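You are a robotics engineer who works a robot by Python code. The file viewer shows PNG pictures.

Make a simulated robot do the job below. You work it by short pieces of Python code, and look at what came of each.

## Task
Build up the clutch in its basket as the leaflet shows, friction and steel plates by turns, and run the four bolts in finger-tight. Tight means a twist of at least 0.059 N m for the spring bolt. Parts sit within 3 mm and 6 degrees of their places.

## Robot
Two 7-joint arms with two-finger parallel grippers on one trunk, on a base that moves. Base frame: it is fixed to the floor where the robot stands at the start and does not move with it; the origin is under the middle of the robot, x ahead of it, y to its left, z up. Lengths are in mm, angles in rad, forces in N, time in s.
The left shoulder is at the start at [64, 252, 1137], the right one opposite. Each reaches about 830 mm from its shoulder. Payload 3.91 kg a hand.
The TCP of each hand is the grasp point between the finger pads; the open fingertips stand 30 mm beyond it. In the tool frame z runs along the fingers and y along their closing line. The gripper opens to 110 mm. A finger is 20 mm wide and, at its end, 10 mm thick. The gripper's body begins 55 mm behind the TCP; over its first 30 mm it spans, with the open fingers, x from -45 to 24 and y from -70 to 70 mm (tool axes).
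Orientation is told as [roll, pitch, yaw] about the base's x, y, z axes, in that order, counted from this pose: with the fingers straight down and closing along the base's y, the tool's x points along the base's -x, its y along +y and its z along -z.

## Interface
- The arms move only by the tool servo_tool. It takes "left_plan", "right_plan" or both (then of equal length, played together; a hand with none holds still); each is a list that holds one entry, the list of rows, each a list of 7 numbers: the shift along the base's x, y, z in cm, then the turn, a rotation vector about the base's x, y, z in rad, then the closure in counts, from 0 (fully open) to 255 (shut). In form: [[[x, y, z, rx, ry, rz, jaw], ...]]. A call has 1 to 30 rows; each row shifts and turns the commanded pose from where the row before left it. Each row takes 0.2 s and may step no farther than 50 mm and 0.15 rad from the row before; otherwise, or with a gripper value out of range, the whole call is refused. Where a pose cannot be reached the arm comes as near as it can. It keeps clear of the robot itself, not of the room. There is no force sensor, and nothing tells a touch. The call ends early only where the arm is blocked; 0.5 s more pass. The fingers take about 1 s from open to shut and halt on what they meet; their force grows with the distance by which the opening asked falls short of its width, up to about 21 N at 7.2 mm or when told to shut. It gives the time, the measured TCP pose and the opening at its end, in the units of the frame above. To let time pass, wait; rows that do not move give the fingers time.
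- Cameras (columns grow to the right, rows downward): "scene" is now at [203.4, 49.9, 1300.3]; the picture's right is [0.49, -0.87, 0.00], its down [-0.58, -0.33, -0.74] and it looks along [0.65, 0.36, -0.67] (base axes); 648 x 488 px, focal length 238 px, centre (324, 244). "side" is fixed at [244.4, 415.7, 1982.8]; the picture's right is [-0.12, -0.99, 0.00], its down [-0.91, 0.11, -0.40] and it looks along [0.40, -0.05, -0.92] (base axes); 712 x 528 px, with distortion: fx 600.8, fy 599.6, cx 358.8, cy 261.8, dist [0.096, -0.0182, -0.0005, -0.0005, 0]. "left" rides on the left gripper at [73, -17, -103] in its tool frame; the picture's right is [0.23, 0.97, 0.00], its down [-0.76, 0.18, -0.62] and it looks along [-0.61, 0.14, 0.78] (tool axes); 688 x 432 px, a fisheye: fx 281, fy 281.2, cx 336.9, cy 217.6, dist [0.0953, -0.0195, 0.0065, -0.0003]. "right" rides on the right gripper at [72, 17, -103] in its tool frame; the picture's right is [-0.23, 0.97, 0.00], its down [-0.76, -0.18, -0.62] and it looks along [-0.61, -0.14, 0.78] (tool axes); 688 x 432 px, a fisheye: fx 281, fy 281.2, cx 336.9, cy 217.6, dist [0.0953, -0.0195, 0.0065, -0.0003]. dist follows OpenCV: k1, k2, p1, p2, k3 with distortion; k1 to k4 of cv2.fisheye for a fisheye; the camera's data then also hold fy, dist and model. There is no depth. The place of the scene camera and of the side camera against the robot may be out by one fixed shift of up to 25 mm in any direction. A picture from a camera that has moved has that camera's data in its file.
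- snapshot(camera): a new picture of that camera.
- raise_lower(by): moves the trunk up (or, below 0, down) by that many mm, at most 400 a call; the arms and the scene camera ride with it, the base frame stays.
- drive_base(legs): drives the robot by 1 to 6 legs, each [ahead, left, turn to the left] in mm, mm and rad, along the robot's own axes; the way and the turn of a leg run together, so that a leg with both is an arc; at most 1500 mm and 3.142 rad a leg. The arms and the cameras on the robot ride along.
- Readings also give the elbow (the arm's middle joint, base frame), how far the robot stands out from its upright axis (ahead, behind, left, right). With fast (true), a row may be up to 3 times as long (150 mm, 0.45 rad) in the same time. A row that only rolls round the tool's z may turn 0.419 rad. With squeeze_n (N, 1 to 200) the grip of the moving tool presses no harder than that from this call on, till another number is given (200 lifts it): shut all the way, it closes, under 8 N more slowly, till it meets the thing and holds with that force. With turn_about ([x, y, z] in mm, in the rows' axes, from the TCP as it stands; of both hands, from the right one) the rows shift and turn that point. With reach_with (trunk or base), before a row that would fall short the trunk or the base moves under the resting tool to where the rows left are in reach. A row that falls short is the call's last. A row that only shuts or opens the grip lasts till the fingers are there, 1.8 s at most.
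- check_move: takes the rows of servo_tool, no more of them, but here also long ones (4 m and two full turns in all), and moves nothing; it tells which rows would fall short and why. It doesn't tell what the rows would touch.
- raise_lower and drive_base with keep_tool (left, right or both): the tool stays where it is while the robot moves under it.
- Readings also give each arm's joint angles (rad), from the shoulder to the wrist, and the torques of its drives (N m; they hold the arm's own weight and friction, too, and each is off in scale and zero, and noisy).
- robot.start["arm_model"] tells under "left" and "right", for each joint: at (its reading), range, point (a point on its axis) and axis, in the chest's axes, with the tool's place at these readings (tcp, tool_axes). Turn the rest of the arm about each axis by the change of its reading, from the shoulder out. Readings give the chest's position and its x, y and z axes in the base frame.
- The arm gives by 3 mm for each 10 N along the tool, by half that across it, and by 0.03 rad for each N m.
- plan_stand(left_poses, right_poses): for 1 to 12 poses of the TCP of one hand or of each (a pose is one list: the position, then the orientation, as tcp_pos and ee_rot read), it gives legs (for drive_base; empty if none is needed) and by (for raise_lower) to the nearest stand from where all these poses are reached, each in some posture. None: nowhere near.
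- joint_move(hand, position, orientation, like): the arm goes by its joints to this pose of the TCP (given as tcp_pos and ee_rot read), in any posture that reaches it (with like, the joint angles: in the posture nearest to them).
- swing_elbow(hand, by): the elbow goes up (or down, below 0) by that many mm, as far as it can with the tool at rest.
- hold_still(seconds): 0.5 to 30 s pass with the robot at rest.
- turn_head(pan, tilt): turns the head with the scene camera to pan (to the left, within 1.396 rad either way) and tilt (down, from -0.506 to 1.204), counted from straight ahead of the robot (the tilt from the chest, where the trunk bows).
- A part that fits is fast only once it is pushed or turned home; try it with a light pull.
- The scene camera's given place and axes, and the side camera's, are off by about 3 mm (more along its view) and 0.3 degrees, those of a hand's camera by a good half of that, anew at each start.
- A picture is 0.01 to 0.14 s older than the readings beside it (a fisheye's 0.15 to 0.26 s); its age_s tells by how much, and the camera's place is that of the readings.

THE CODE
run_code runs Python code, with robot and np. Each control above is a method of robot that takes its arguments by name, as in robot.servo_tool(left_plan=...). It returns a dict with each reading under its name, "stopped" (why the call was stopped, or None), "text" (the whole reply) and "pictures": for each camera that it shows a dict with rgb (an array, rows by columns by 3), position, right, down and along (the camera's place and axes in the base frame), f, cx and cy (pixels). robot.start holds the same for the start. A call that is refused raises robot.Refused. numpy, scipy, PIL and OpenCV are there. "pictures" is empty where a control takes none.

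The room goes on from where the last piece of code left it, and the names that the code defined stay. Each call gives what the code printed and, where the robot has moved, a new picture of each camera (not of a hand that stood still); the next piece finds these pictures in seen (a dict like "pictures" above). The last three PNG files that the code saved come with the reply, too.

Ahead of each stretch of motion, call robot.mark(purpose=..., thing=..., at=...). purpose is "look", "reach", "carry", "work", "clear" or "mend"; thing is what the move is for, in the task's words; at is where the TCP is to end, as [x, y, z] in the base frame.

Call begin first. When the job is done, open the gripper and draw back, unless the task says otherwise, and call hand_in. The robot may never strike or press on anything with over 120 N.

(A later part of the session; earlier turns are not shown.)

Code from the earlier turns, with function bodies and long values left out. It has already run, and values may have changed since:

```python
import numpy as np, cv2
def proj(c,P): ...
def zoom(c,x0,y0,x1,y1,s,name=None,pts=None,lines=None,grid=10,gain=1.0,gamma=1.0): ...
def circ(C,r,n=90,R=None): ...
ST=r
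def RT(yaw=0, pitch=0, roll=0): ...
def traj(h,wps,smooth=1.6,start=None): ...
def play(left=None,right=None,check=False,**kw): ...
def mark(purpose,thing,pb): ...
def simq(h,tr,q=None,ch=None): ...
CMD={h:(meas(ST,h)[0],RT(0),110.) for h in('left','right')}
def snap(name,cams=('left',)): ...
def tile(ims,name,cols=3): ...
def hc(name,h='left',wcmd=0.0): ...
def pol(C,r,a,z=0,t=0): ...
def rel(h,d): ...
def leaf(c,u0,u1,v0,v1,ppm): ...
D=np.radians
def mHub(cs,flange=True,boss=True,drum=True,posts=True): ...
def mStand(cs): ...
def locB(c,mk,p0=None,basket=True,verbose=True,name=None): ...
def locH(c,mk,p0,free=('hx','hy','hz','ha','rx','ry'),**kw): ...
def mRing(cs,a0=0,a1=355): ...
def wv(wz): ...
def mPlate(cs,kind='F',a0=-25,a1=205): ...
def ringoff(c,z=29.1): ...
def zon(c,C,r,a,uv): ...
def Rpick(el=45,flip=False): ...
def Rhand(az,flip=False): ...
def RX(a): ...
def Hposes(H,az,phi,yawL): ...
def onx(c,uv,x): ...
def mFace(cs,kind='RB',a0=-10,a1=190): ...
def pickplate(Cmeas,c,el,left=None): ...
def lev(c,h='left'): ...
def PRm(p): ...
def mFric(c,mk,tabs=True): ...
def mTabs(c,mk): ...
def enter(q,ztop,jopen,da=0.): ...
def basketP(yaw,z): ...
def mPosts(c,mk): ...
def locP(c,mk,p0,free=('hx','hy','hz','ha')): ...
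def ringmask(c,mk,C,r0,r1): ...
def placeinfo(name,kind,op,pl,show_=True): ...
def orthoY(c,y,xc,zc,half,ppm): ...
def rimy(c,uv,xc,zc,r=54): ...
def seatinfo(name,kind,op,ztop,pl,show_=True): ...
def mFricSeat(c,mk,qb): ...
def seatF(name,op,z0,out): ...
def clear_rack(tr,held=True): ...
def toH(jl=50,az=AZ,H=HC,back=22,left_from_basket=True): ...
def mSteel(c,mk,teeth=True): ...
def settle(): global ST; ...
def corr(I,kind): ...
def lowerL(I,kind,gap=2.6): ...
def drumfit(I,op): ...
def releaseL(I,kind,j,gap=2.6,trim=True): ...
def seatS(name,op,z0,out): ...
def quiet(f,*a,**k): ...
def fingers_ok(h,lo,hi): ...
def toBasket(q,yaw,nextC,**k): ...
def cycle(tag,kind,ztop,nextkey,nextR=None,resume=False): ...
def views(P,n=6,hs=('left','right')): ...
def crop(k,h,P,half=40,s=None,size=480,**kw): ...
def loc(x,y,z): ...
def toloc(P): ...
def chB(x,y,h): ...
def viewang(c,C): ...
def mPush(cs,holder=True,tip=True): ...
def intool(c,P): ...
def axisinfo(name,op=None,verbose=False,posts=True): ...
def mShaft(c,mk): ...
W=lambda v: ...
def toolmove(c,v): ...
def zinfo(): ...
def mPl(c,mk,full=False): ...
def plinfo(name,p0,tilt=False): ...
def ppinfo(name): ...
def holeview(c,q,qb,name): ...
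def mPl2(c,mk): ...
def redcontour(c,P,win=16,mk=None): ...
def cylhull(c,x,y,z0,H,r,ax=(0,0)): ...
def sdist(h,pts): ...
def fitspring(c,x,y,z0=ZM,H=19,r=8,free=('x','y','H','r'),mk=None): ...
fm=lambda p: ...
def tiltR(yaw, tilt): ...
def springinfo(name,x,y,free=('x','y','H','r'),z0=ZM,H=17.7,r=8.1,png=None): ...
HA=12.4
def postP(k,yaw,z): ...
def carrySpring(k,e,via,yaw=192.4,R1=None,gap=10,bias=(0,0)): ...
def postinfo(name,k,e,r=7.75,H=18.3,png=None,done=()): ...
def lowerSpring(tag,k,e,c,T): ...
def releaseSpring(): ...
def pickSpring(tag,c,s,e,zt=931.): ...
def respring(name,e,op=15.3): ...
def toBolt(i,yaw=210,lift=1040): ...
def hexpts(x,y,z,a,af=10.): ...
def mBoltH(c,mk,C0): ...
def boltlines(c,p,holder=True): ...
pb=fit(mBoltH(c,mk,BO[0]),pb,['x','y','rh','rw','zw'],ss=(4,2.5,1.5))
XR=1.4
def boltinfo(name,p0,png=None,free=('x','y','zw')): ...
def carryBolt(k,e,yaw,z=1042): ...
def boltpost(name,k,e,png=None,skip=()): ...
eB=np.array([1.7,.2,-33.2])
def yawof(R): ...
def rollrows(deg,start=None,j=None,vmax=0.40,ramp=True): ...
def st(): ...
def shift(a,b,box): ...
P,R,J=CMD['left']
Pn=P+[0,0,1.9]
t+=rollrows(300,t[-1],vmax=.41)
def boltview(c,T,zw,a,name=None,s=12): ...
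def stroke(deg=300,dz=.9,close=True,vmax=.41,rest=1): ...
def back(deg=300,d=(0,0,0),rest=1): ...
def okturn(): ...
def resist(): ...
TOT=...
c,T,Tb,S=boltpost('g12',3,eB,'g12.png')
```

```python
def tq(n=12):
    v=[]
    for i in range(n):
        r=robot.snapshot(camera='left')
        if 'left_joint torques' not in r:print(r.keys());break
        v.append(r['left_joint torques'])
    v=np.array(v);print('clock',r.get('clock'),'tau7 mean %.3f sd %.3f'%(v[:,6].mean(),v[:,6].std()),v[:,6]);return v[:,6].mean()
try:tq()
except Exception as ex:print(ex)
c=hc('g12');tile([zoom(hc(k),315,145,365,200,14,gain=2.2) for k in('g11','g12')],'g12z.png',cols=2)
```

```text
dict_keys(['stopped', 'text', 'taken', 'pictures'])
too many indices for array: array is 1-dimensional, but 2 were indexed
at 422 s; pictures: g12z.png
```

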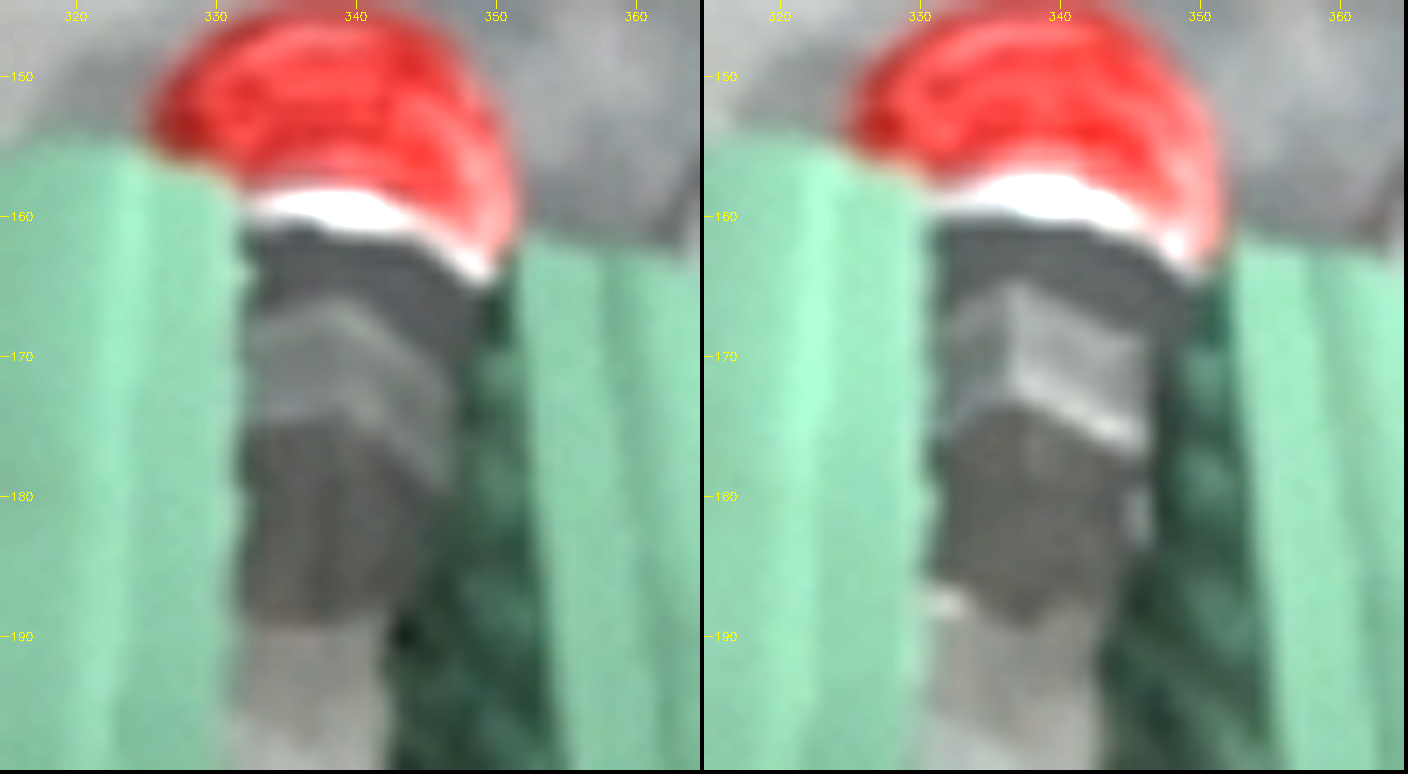

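```python
def tq(n=4):
    v=[ST['left_joint torques'][6]]+[settle()['left_joint torques'][6] for i in range(n)];print('tau7',v,'mean %.3f'%np.mean(v),'opening',ST['left_opening']);return np.mean(v)
tq(3)
stroke(10,0,close=False,vmax=.09,rest=2);tq(3);snap('g13')
tile([zoom(hc(k),315,145,365,200,14,gain=2.2) for k in('g12','g13')],'g13z.png',cols=2)
```

```text
tau7 [-0.12, -0.07, -0.1, -0.06] mean -0.088 opening 9.7
yaw 13.0 (cmd 13.0) z 1020.2 lag -0.3 xyerr [-0.4 -1.6] op 10.3 q7 -2.93 tau7 -0.07 t1 14.6 t3 7.4 t5 0.05 t6 0.19 clock 424
tau7 [-0.07, -0.03, -0.04, -0.06] mean -0.050 opening 10.3
at 426 s; pictures: scene, left, side, g13z.png
```

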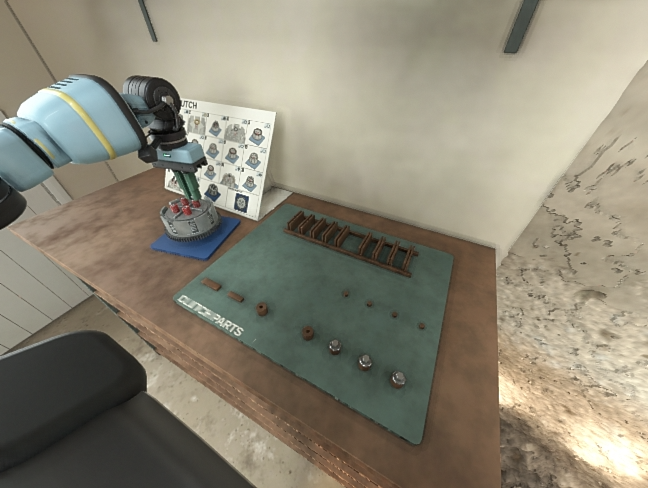

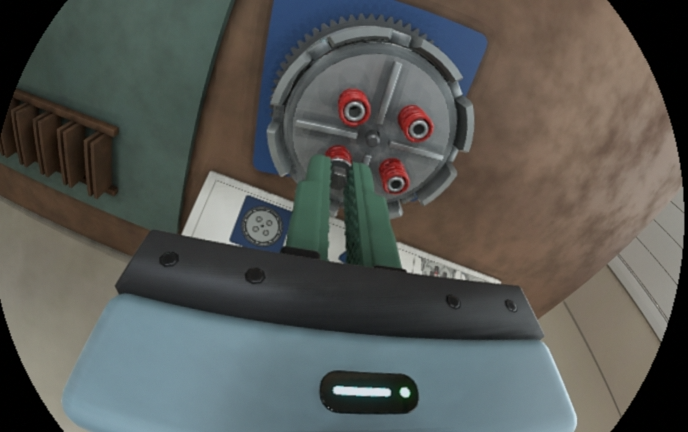

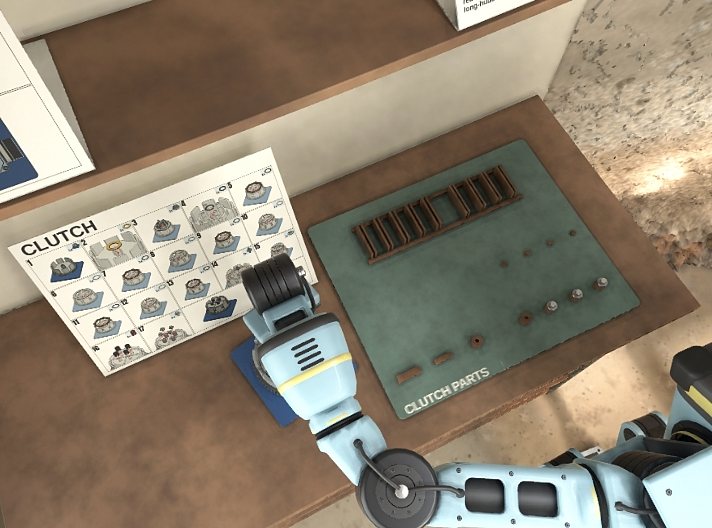

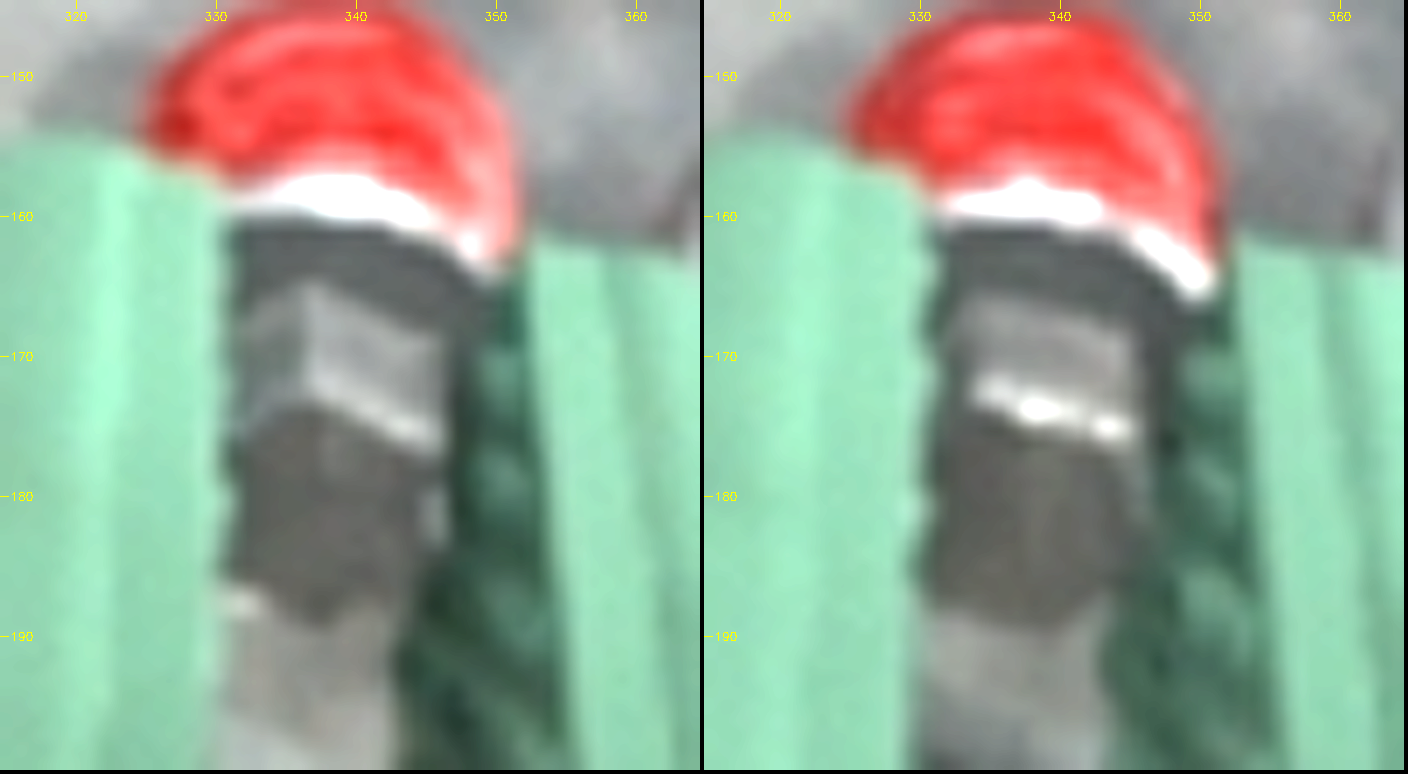

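```python
back(25,rest=3);snap('g14');c,T,Tb,S=boltpost('g14',3,eB);boltview(c,T,T[2]+3.2,38,'g14.png')
base=tq(2)
P,R,J=CMD['left'];t=[(P,R,0.)]+rollrows(-7,(P,R,0.),vmax=.035,ramp=False);quiet(play,left=t);st();tq(2)
t=rollrows(-7,vmax=.035,ramp=False);quiet(play,left=t);st();snap('g15')
zoom(hc('g15'),315,145,365,200,14,'g15z.png',gain=2.2)
```

```text
yaw 37.8 (cmd 38.0) z 1020.3 lag -0.2 xyerr [-0.3 -1.6] op 19.1 q7 -2.49 tau7 -0.04 t1 14.6 t3 7.7 t5 0.07 t6 0.07 clock 428
n 136 med|r| 0.25 x=683.66(0.03) y=312.15(0.04) zt=967.43(0.08) sa=12.19(0.06)
n 56 med|r| 0.24 hx=682.62(0.04) hy=312.34(0.04)
yaw 37.8 post-washer [-0.41 -0.01 -3.68] by basket [ 0.63 -0.2  -3.68] in tool [  1.38   0.45 -36.88] [  2.09  -0.34 -36.88]
tau7 [-0.04, -0.04, 0.02] mean -0.020 opening 19.1
yaw 31.4 (cmd 31.0) z 1020.3 lag -0.2 xyerr [-0.  -1.8] op 9.2 q7 -2.61 tau7 -0.15 t1 13.2 t3 7.1 t5 0.05 t6 0.06 clock 430
tau7 [-0.15, -0.14, -0.11] mean -0.133 opening 9.2
yaw 24.1 (cmd 24.0) z 1020.2 lag -0.3 xyerr [-0.2 -1.8] op 10.2 q7 -2.73 tau7 -0.16 t1 12.7 t3 6.6 t5 -0.25 t6 0.30 clock 432
at 432 s; pictures: scene, left, side, g14.png, g15z.png
```

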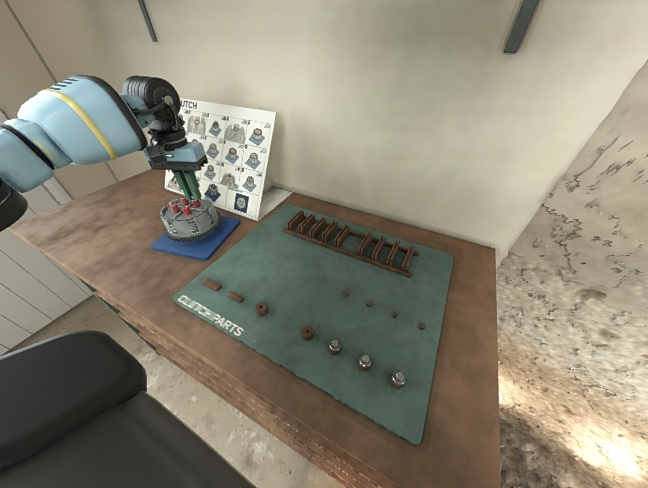

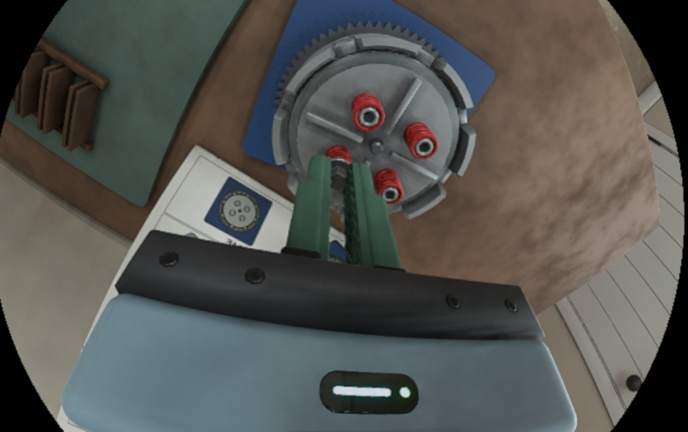

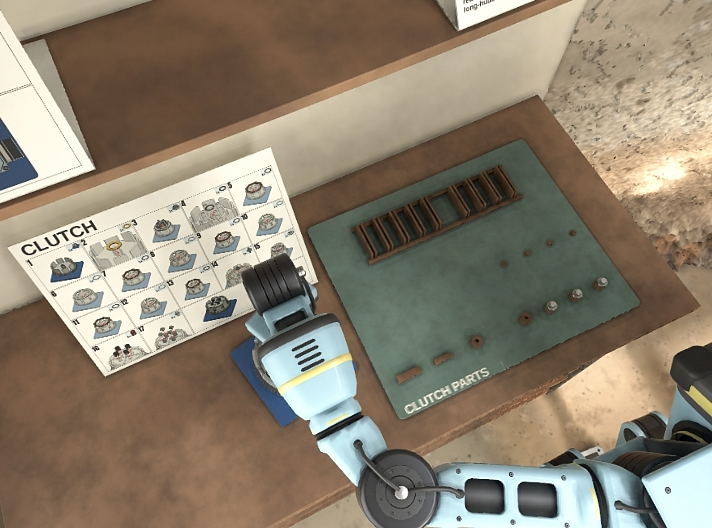

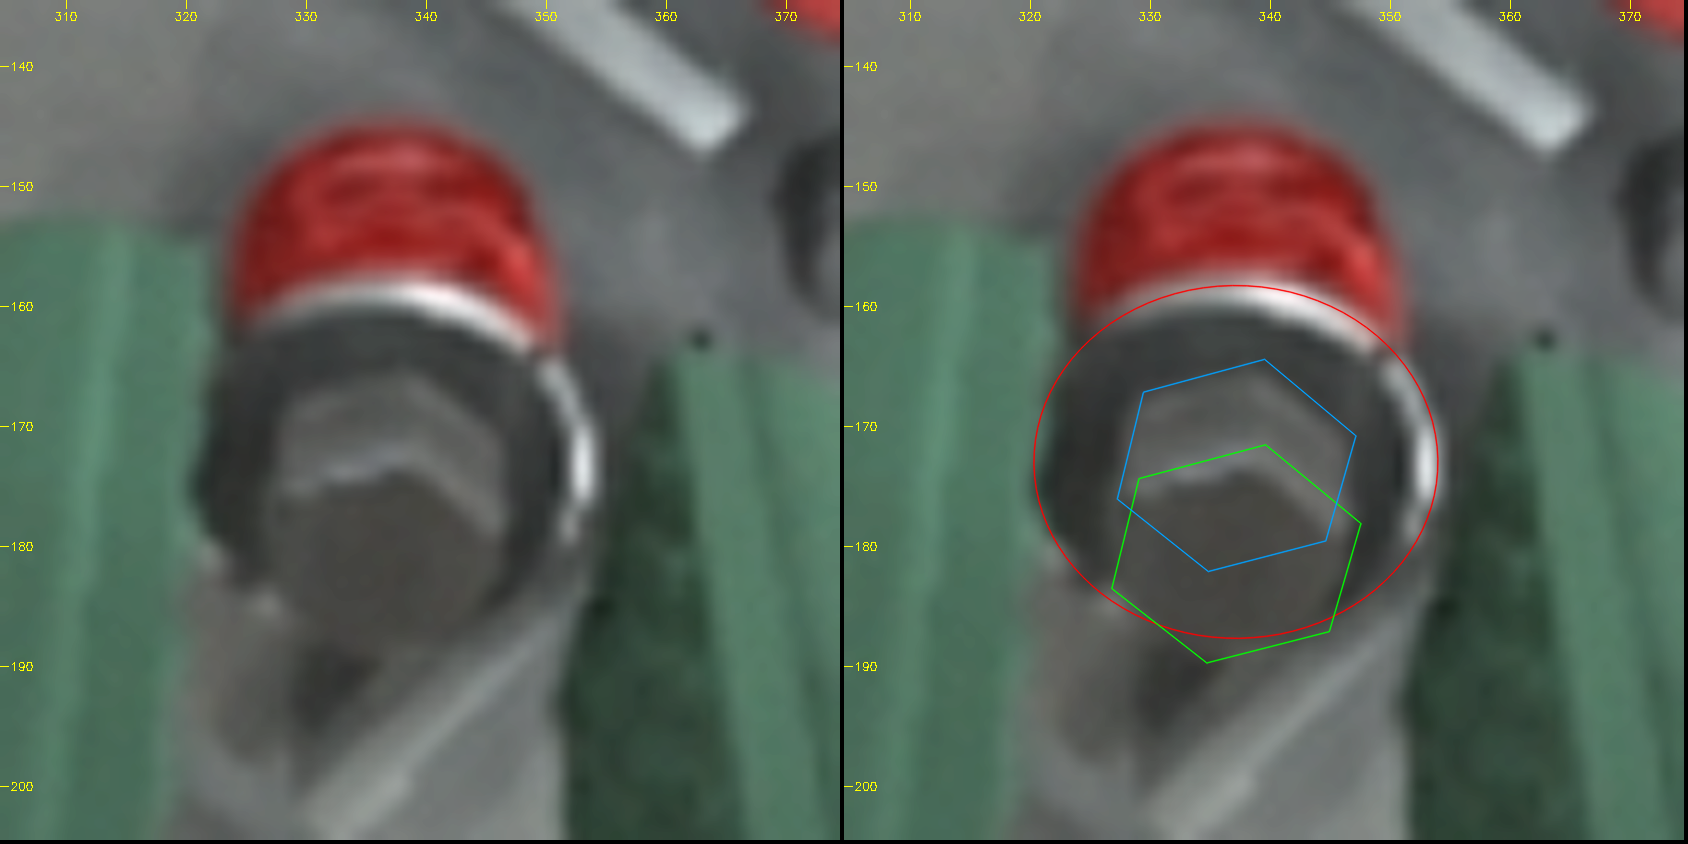

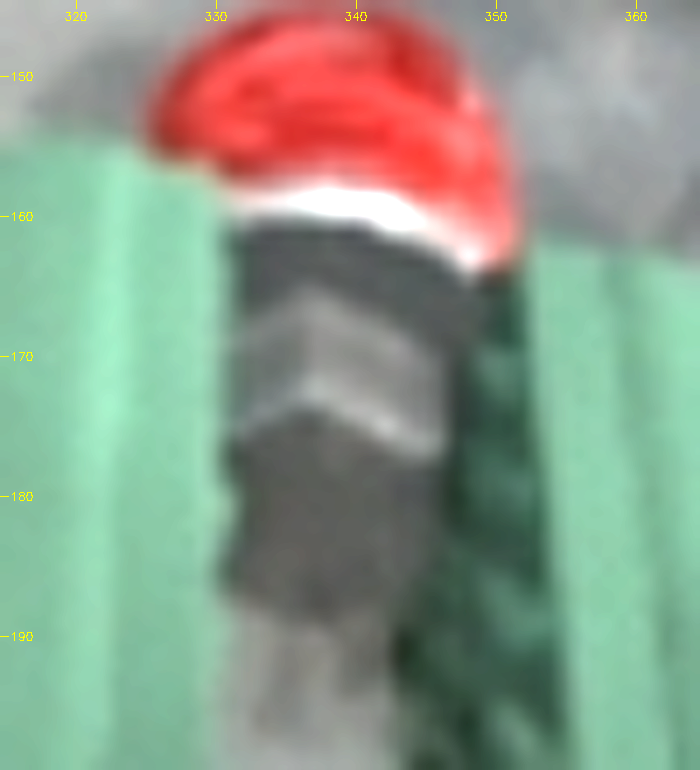

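```python
BO=[(564,-111.5),(564,-166.5),(564,-221.3),(563.7,-276.3)]
def toBolt(i,yaw=210,lift=1050):
    P,R,J=CMD['left'];x,y=BO[i];y0=yawof(R)%360;Ry=lambda f:RT(D(y0+f*(yaw-y0)))
    mark('clear','bolt',P+[0,0,25]);quiet(play,left=[(P,R,20.)]);assert ST['left_opening']>15
    w=[dict(p=P+[0,0,12],v=9),dict(p=[P[0],P[1]-2,lift],R=Ry(.06),v=20),dict(p=[(P[0]+x)/2,P[1]+.45*(y-P[1]),1052],R=Ry(.5),j=22,v=46),dict(p=[x+2,y+18,1002],R=Ry(.95),v=46),dict(p=[x+1.2,y+.7,966],R=Ry(1),v=18)]
    t=traj('left',w);o=simq('left',t);print(len(t),'ik',o[:,7].max().round(2),'q4',o[:,3].max().round(2),'q7',o[:,6].min().round(2),o[:,6].max().round(2));assert o[:,7].max()<1
    assert all(x_[0][2]>1040 for x_ in t if x_[0][1]>225 and np.hypot(*(x_[0]-P)[:2])>8)
    mark('reach','bolt',[x,y,940]);quiet(play,left=t+[t[-1]]*2);settle();print(zinfo())
def gripBolt(tag,i):
    snap(tag+'1');c,q,e=boltinfo(tag+'1',dict(pb,x=BO[i][0],y=BO[i][1]),tag+'1.png');assert np.hypot(e[0]-XR,e[1])<5 and abs(q['zw']-906.5)<1.5
    P,R,J=CMD['left'];d=toolmove(c,(e[0]-XR,e[1]));Pn=P+.85*d+[0,0,941.5-c['tcp'][2]]
    t=traj('left',[dict(p=(P+Pn)/2+.4*d,v=11),dict(p=Pn,v=7)],1.2);quiet(play,left=t+[t[-1]]*3);print(zinfo());snap(tag+'2')
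    c,q,e=boltinfo(tag+'2',q);assert np.hypot(e[0]-XR,e[1])<2.5 and abs(q['zw']-906.2)<1.5
    Pn=Pn+.8*toolmove(c,(e[0]-1.65,e[1]-.2))+[0,0,939.6-c['tcp'][2]]
    quiet(play,left=[(Pn,R,16.)]*3+[(Pn,R,0.)]);settle();print(zinfo());fingers_ok('left',8.7,9.25);snap(tag+'3')
    c,q,e=boltinfo(tag+'3',dict(q,zw=906.4),tag+'3.png');return e
toBolt(1);e=gripBolt('i',1)
```

```text
28 ik 0.0 q4 2.23 q7 -2.73 2.09
{'z': np.float64(966.3), 'lag': np.float64(0.3), 't1': 15.96, 't3': 7.71, 'op': 21.8}
n 45 med|r| 0.25 x=563.58(0.07) y=-167.30(0.07) zw=906.65(0.25)
bolt in tool [  1.32   0.22 -59.87] tcp [ 564.67 -166.59  966.53]
{'z': np.float64(940.8), 'lag': np.float64(-0.2), 't1': 16.22, 't3': 7.56, 'op': 21.8}
n 37 med|r| 0.24 x=564.00(0.06) y=-166.62(0.07) zw=906.73(0.20)
bolt in tool [  0.88   0.26 -34.58] tcp [ 564.68 -166.02  941.31]
{'z': np.float64(940.0), 'lag': np.float64(0.7), 't1': 16.07, 't3': 7.6, 'op': 9.2}
n 15 med|r| 0.18 x=563.45(0.09) y=-167.28(0.11) zw=905.74(0.36)
bolt in tool [  2.14   0.37 -33.68] tcp [ 565.18 -165.97  939.42]
at 443 s; pictures: scene, left, side, i1.png, i3.png
```

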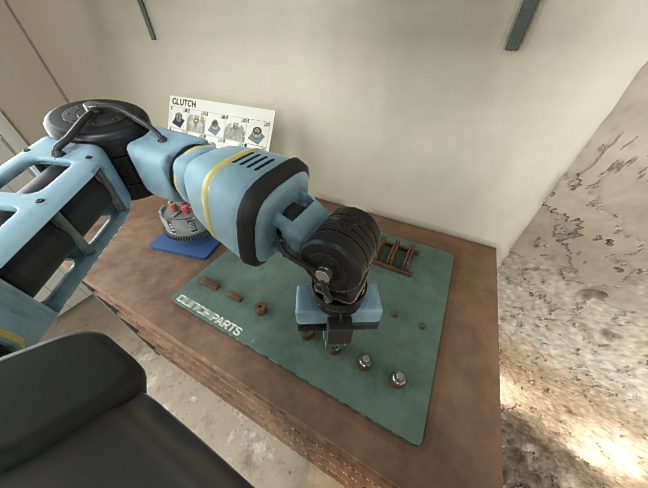

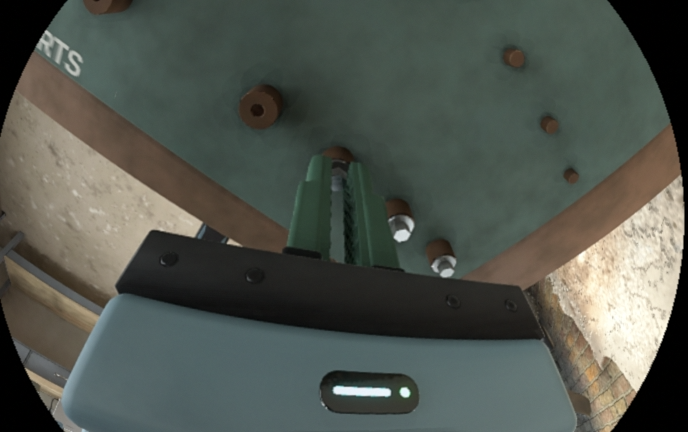

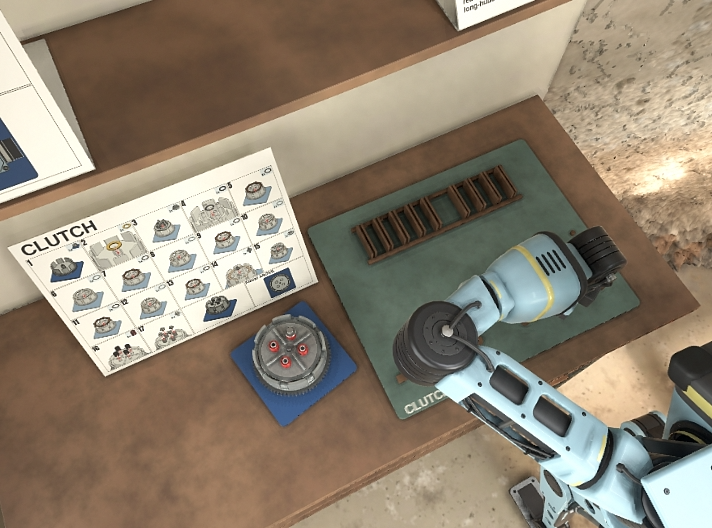

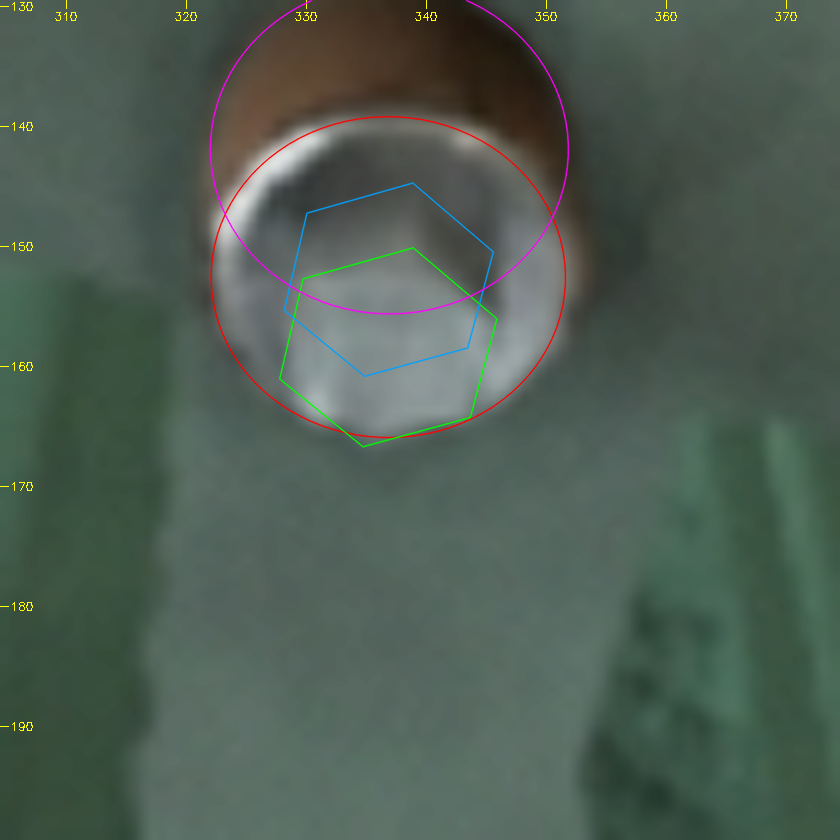

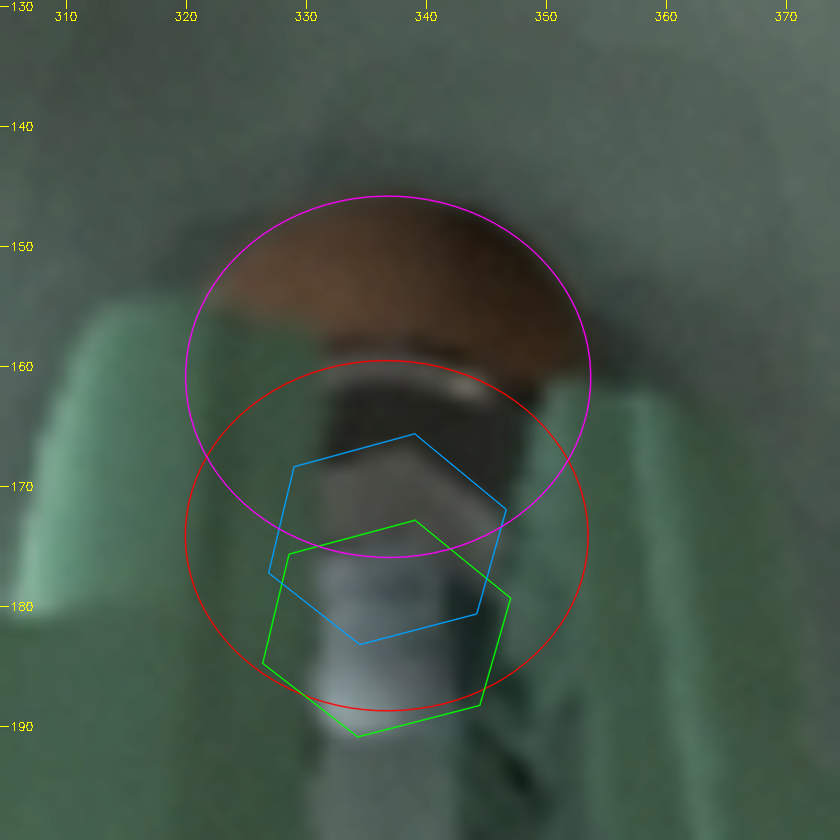

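```python
def insertBolt(tag,k,e,skip):
    snap(tag+'4');c,T,Tb,S=boltpost(tag+'4',k,e,tag+'4.png',skip);d=T-S;assert np.hypot(*d[:2])<3 and np.linalg.norm(T-Tb)<1.3 and -28<d[2]<-21
    P,R,J=CMD['left']
    t=traj('left',[dict(p=P+[.7*d[0],.7*d[1],-2],t=1),dict(p=P+[.7*d[0],.7*d[1],d[2]+17],v=4)],1.2);quiet(play,left=t+[t[-1]]*3);z0=zinfo();print(z0)
    for n in range(3):
        snap(tag+'5%d'%n);c,T,Tb,S=boltpost(tag+'5%d'%n,k,e,None,skip);d=T-S
        if np.hypot(*d[:2])<.5:break
        assert n<2 and np.hypot(*d[:2])<2
        P,R,J=CMD['left'];quiet(play,left=[(P+[.75*d[0],.75*d[1],-1.],R,J)]*4);z0=zinfo();print(z0)
    P,R,J=CMD['left'];mark('work','bolt',P+[0,0,d[2]+3.3])
    t=traj('left',[dict(p=P+[0,0,d[2]+10],v=2)],1.);quiet(play,left=t+[t[-1]]);z=zinfo();print(z)
    assert z['lag']<z0['lag']+1.5 and z['t1']>z0['t1']-1.5,'early contact'
    P,R,J=CMD['left'];t=traj('left',[dict(p=P+[0,0,-4.8],v=2)],1.);quiet(play,left=t+[t[-1]]*2);print(zinfo())
    snap(tag+'7');c,T,Tb,S=boltpost(tag+'7',k,e,tag+'7.png',skip);st();return T-S
eB=np.array([1.9,.2,-33.2])
carryBolt(1,eB,343);d=insertBolt('i',1,eB,(3,))
```

```text
25 ik err 0.0 q2 1.38 q7 2.79
{'z': np.float64(1042.9), 'lag': np.float64(0.9), 't1': 12.61, 't3': 7.68, 'op': 9.2} [2.508, 1.337, -1.887, 1.274, -1.515, 1.74, 2.791]
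n 140 med|r| 0.31 x=683.88(0.05) y=310.26(0.04) zt=967.79(0.11) sa=12.60(0.06)
n 34 med|r| 0.17 hx=683.21(0.06) hy=311.01(0.06)
yaw 342.6 post-washer [ -0.93   0.75 -25.24] by basket [ -0.27   0.   -25.24] in tool [  0.79   0.51 -58.44] [  1.65  -0.01 -58.44]
{'z': np.float64(1034.0), 'lag': np.float64(0.2), 't1': 12.32, 't3': 8.21, 'op': 9.2}
n 140 med|r| 0.31 x=683.24(0.05) y=309.83(0.04) zt=967.86(0.10) sa=12.57(0.06)
n 25 med|r| 0.07 hx=682.49(0.06) hy=310.43(0.06)
yaw 342.6 post-washer [ -0.34   0.39 -17.19] by basket [  0.42  -0.22 -17.19] in tool [  1.45   0.37 -50.39] [  2.35   0.02 -50.39]
{'z': np.float64(1033.0), 'lag': np.float64(0.2), 't1': 12.04, 't3': 7.68, 'op': 9.2}
n 138 med|r| 0.35 x=683.90(0.05) y=310.11(0.04) zt=967.27(0.10) sa=12.57(0.07)
n 25 med|r| 0.11 hx=683.16(0.06) hy=310.73(0.06)
yaw 342.7 post-washer [  0.09  -0.38 -15.83] by basket [  0.83  -1.01 -15.83] in tool [  2.1   -0.22 -49.03] [  3.    -0.6  -49.03]
{'z': np.float64(1027.1), 'lag': np.float64(0.2), 't1': 12.47, 't3': 7.7, 'op': 9.2}
{'z': np.float64(1024.5), 'lag': np.float64(2.4), 't1': 10.64, 't3': 6.43, 'op': 9.2}
n 136 med|r| 0.32 x=683.47(0.05) y=310.73(0.04) zt=966.66(0.10) sa=12.57(0.05)
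n 25 med|r| 0.15 hx=682.90(0.06) hy=311.40(0.06)
yaw 342.6 post-washer [ 0.18 -0.34 -8.15] by basket [ 0.75 -1.01 -8.15] in tool [  2.16  -0.12 -41.34] [  2.91  -0.59 -41.34]
yaw 342.7 (cmd 343.0) z 1024.5 lag 2.4 xyerr [-0.4 -0.4] op 9.2 q7 2.79 tau7 0.02 t1 10.6 t3 6.4 t5 0.22 t6 -0.03 clock 454
at 454 s; pictures: scene, left, side, i4.png, i7.png
```

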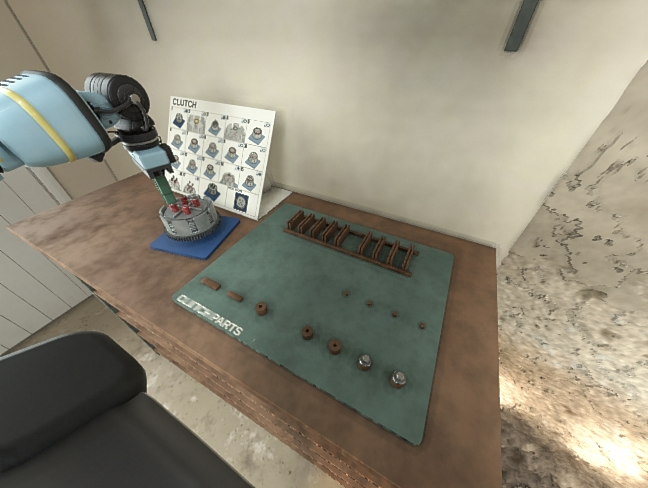

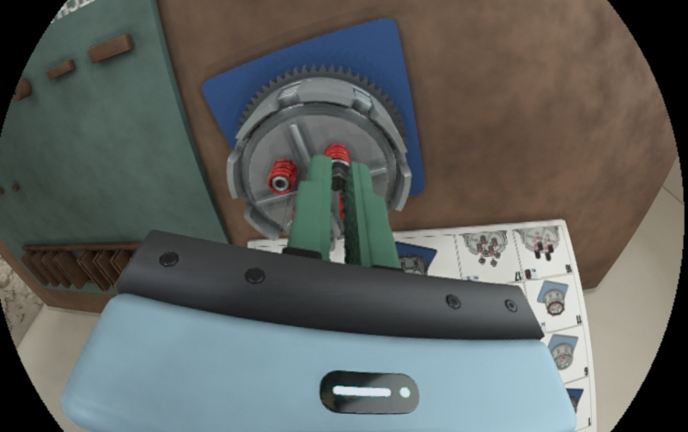

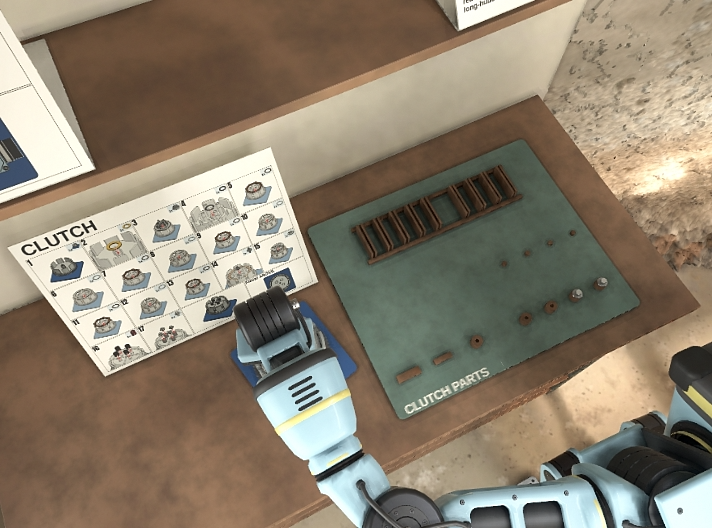

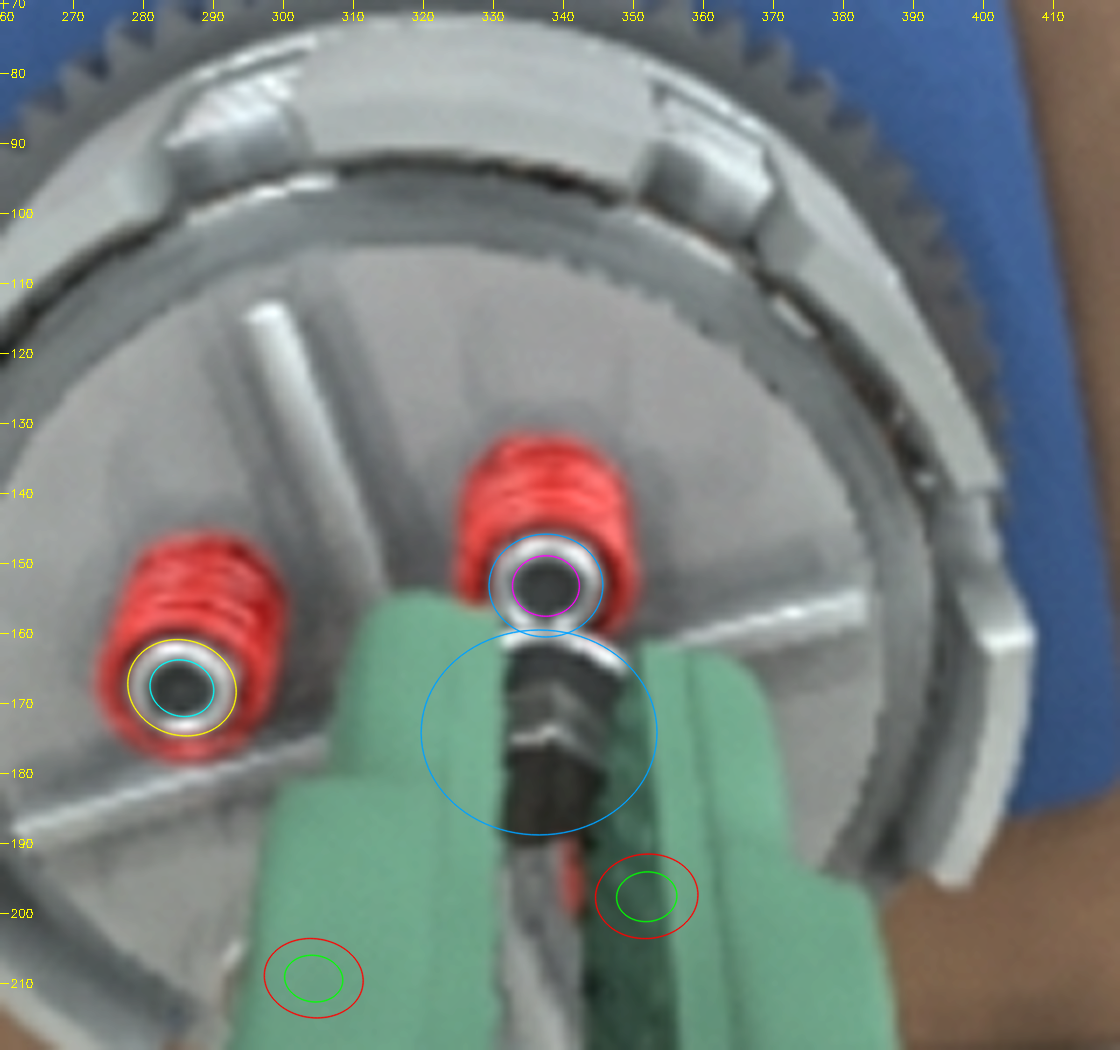

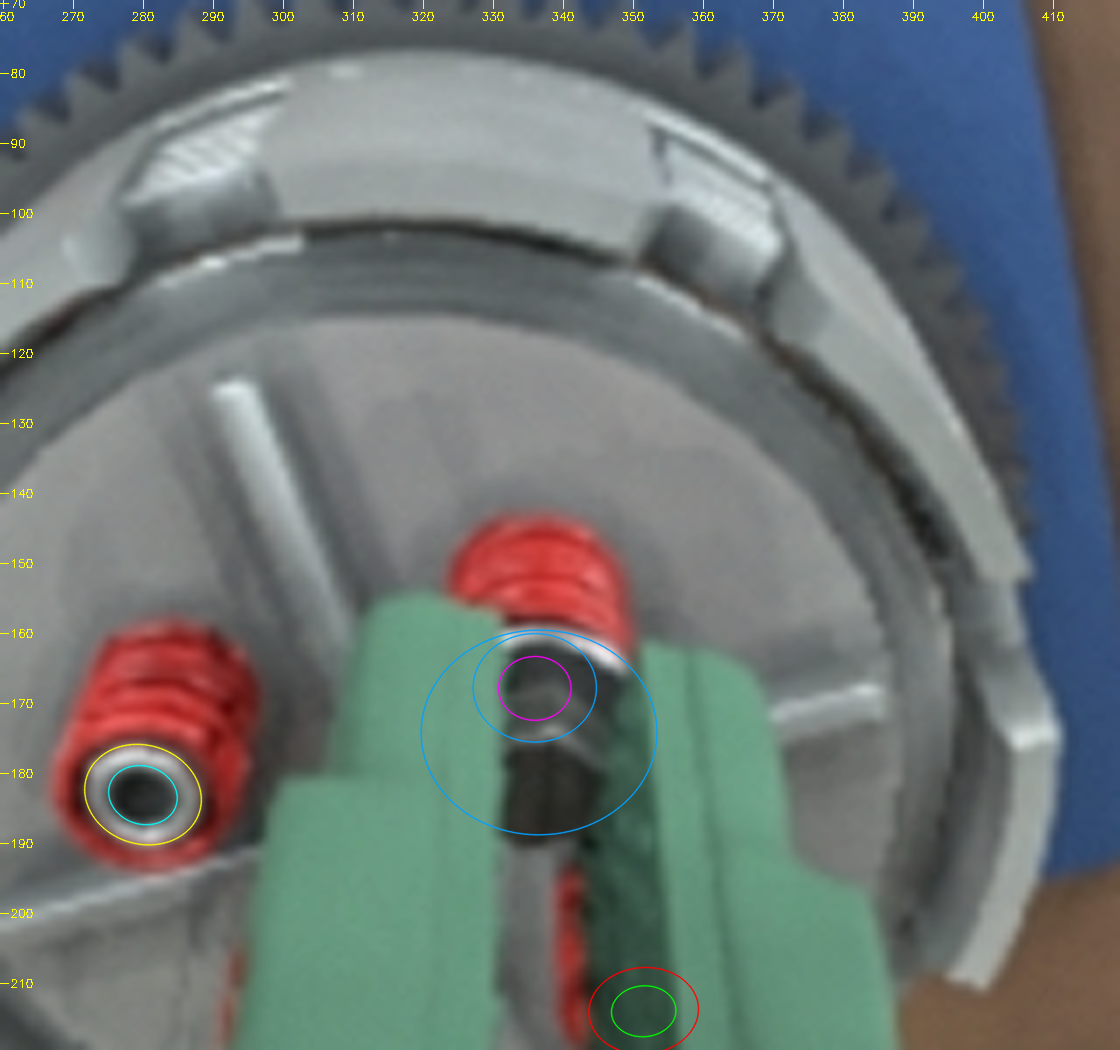

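```python
def runIn(first,z0lag=.2):
    op0=ST['left_opening']
    stroke(first,0,close=False,vmax=.38);tot=first;assert ST['left_opening']<9.4
    z=zinfo();up=float(np.clip(z['lag']-z0lag,.5,2.2));back(300,(0,0,up))
    for i in range(3):
        stroke(300,.95);tot+=300;assert ST['left_opening']<9.4 and ST['left_joint torques'][6]>-.16,'early resistance'
        back()
    return tot
def slowseat(tot,target,close,dz=0.):
    P,R,J=CMD['left'];t=([(P,R,0.)] if close else [])+([(P+[0,0,-dz],R,0.)] if dz else [])
    t+=rollrows(-(target-22-tot),t[-1] if t else None,vmax=.38);t+=rollrows(-22,t[-1],vmax=.05,ramp=False)
    quiet(play,left=t);st();return target
TOT=runIn(322);TOT=slowseat(TOT,1449,True,.6);m=tq(2);snap('i8');zoom(hc('i8'),315,145,365,200,12,'i8z.png',gain=2.)
```

```text
yaw 20.7 (cmd 21.0) z 1024.9 lag 2.8 xyerr [-1.2 -0.1] op 9.2 q7 -2.83 tau7 -0.02 t1 10.0 t3 6.9 t5 -0.41 t6 -0.09 clock 457
yaw 320.9 (cmd 321.0) z 1025.3 lag 1.0 xyerr [ 0.2 -0.7] op 18.9 q7 2.41 tau7 -0.07 t1 11.5 t3 7.7 t5 0.10 t6 0.07 clock 461
yaw 20.6 (cmd 21.0) z 1024.1 lag 0.7 xyerr [-0.6 -1.3] op 9.1 q7 -2.83 tau7 -0.05 t1 11.8 t3 8.1 t5 -0.24 t6 0.30 clock 465
yaw 321.0 (cmd 321.0) z 1024.2 lag 0.8 xyerr [-0.3 -1. ] op 19.2 q7 2.41 tau7 -0.04 t1 12.0 t3 7.9 t5 -0.01 t6 0.22 clock 468
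yaw 20.6 (cmd 21.0) z 1023.3 lag 0.9 xyerr [ 1.3 -0.3] op 8.7 q7 -2.83 tau7 0.01 t1 11.9 t3 7.9 t5 0.04 t6 0.16 clock 472
yaw 321.0 (cmd 321.0) z 1023.1 lag 0.7 xyerr [1.  0.3] op 19.0 q7 2.41 tau7 -0.07 t1 11.9 t3 7.6 t5 0.12 t6 0.13 clock 476
yaw 21.0 (cmd 21.0) z 1022.6 lag 1.1 xyerr [ 0.3 -0.5] op 8.9 q7 -2.82 tau7 -0.01 t1 11.2 t3 7.2 t5 -0.36 t6 0.28 clock 480
yaw 320.9 (cmd 321.0) z 1022.1 lag 0.6 xyerr [ 0.8 -0.1] op 19.0 q7 2.41 tau7 -0.05 t1 12.3 t3 7.9 t5 0.01 t6 0.05 clock 483
yaw 94.0 (cmd 94.0) z 1022.2 lag 1.3 xyerr [ 0.1 -0.8] op 9.2 q7 -1.55 tau7 -0.14 t1 11.2 t3 7.5 t5 -0.09 t6 0.73 clock 488
tau7 [-0.14, -0.18, -0.14] mean -0.153 opening 9.2
at 489 s; pictures: scene, left, side, i8z.png
```

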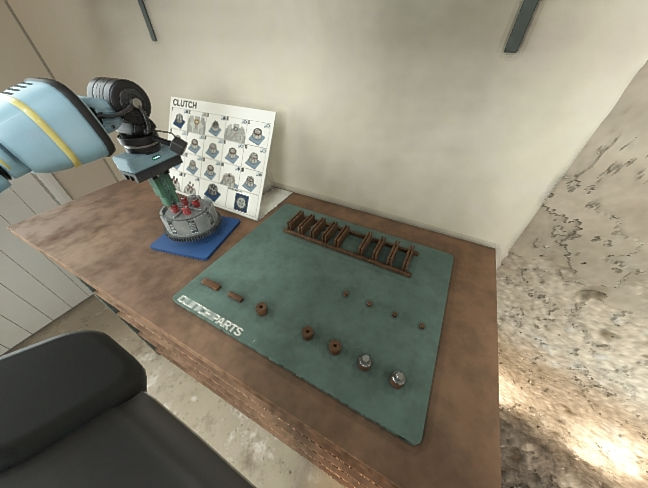

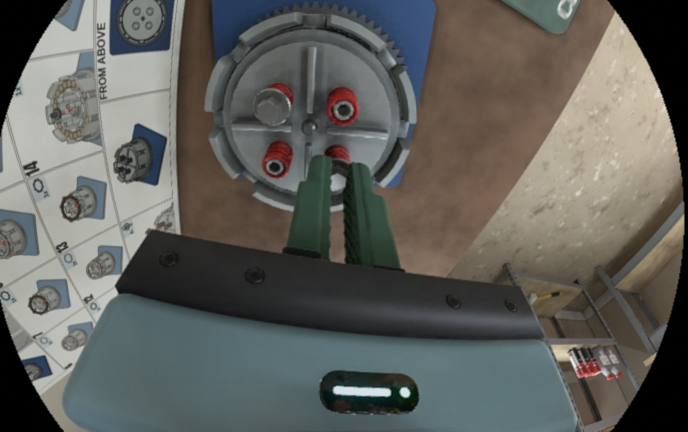

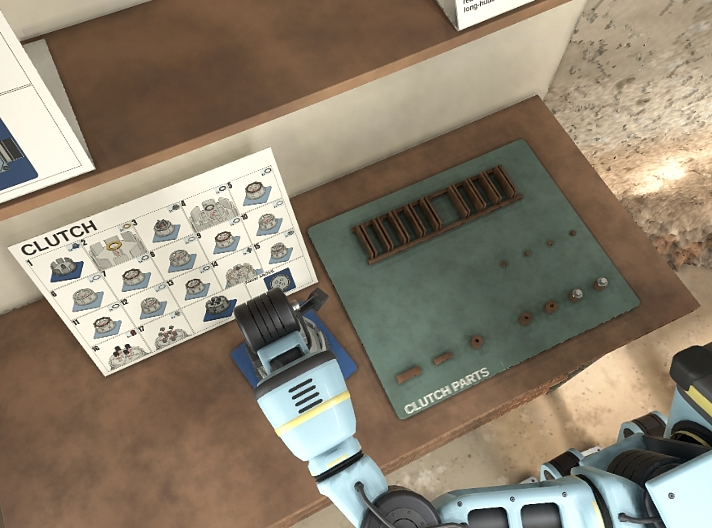

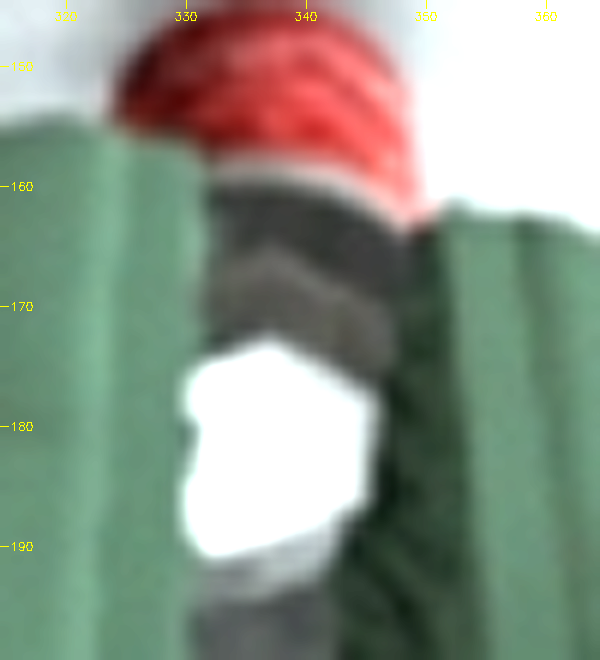

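```python
t=rollrows(-6,vmax=.035,ramp=False);quiet(play,left=t);st();settle();snap('i9')
c,T,Tb,S=boltpost('i9',1,eB,None,(1,3))
def allbolts(c,T,k,ks,name,zw=3.0,angs=None):
    H=pol(T,-25,HA+45+90*k,T[2]);ims=[]
    for j in ks:
        Pj=pol(H,25,HA+45+90*j,T[2]);uv=np.atleast_2d(proj(c,[Pj]))[0].astype(int)
        L=[proj(c,circ(Pj+[0,0,zw],9.35)),proj(c,hexpts(Pj[0],Pj[1],Pj[2]+zw+8,(angs or {}).get(j,38),9.6)),proj(c,circ(Pj+[0,0,-18],8))]
        ims+=[zoom(c,uv[0]-28,uv[1]-32,uv[0]+28,uv[1]+26,8,gain=1.3),zoom(c,uv[0]-28,uv[1]-32,uv[0]+28,uv[1]+26,8,gain=1.3,lines=L)]
    tile(ims,name,cols=4)
allbolts(c,T,1,(3,1),'i9b.png',angs={3:38,1:43})
```

```text
yaw 87.9 (cmd 88.0) z 1022.3 lag 1.4 xyerr [ 0.5 -0.8] op 9.9 q7 -1.65 tau7 -0.20 t1 12.4 t3 8.6 t5 -0.06 t6 0.30 clock 490
n 124 med|r| 0.22 x=682.52(0.03) y=312.30(0.04) zt=968.37(0.07) sa=12.85(0.10)
n 53 med|r| 0.33 hx=681.36(0.05) hy=312.51(0.04)
yaw 87.9 post-washer [-0.27 -0.79 -3.69] by basket [ 0.89 -1.   -3.69] in tool [  1.1    0.44 -36.89] [  0.94  -0.72 -36.89]
at 491 s; pictures: scene, left, side, i9b.png
```

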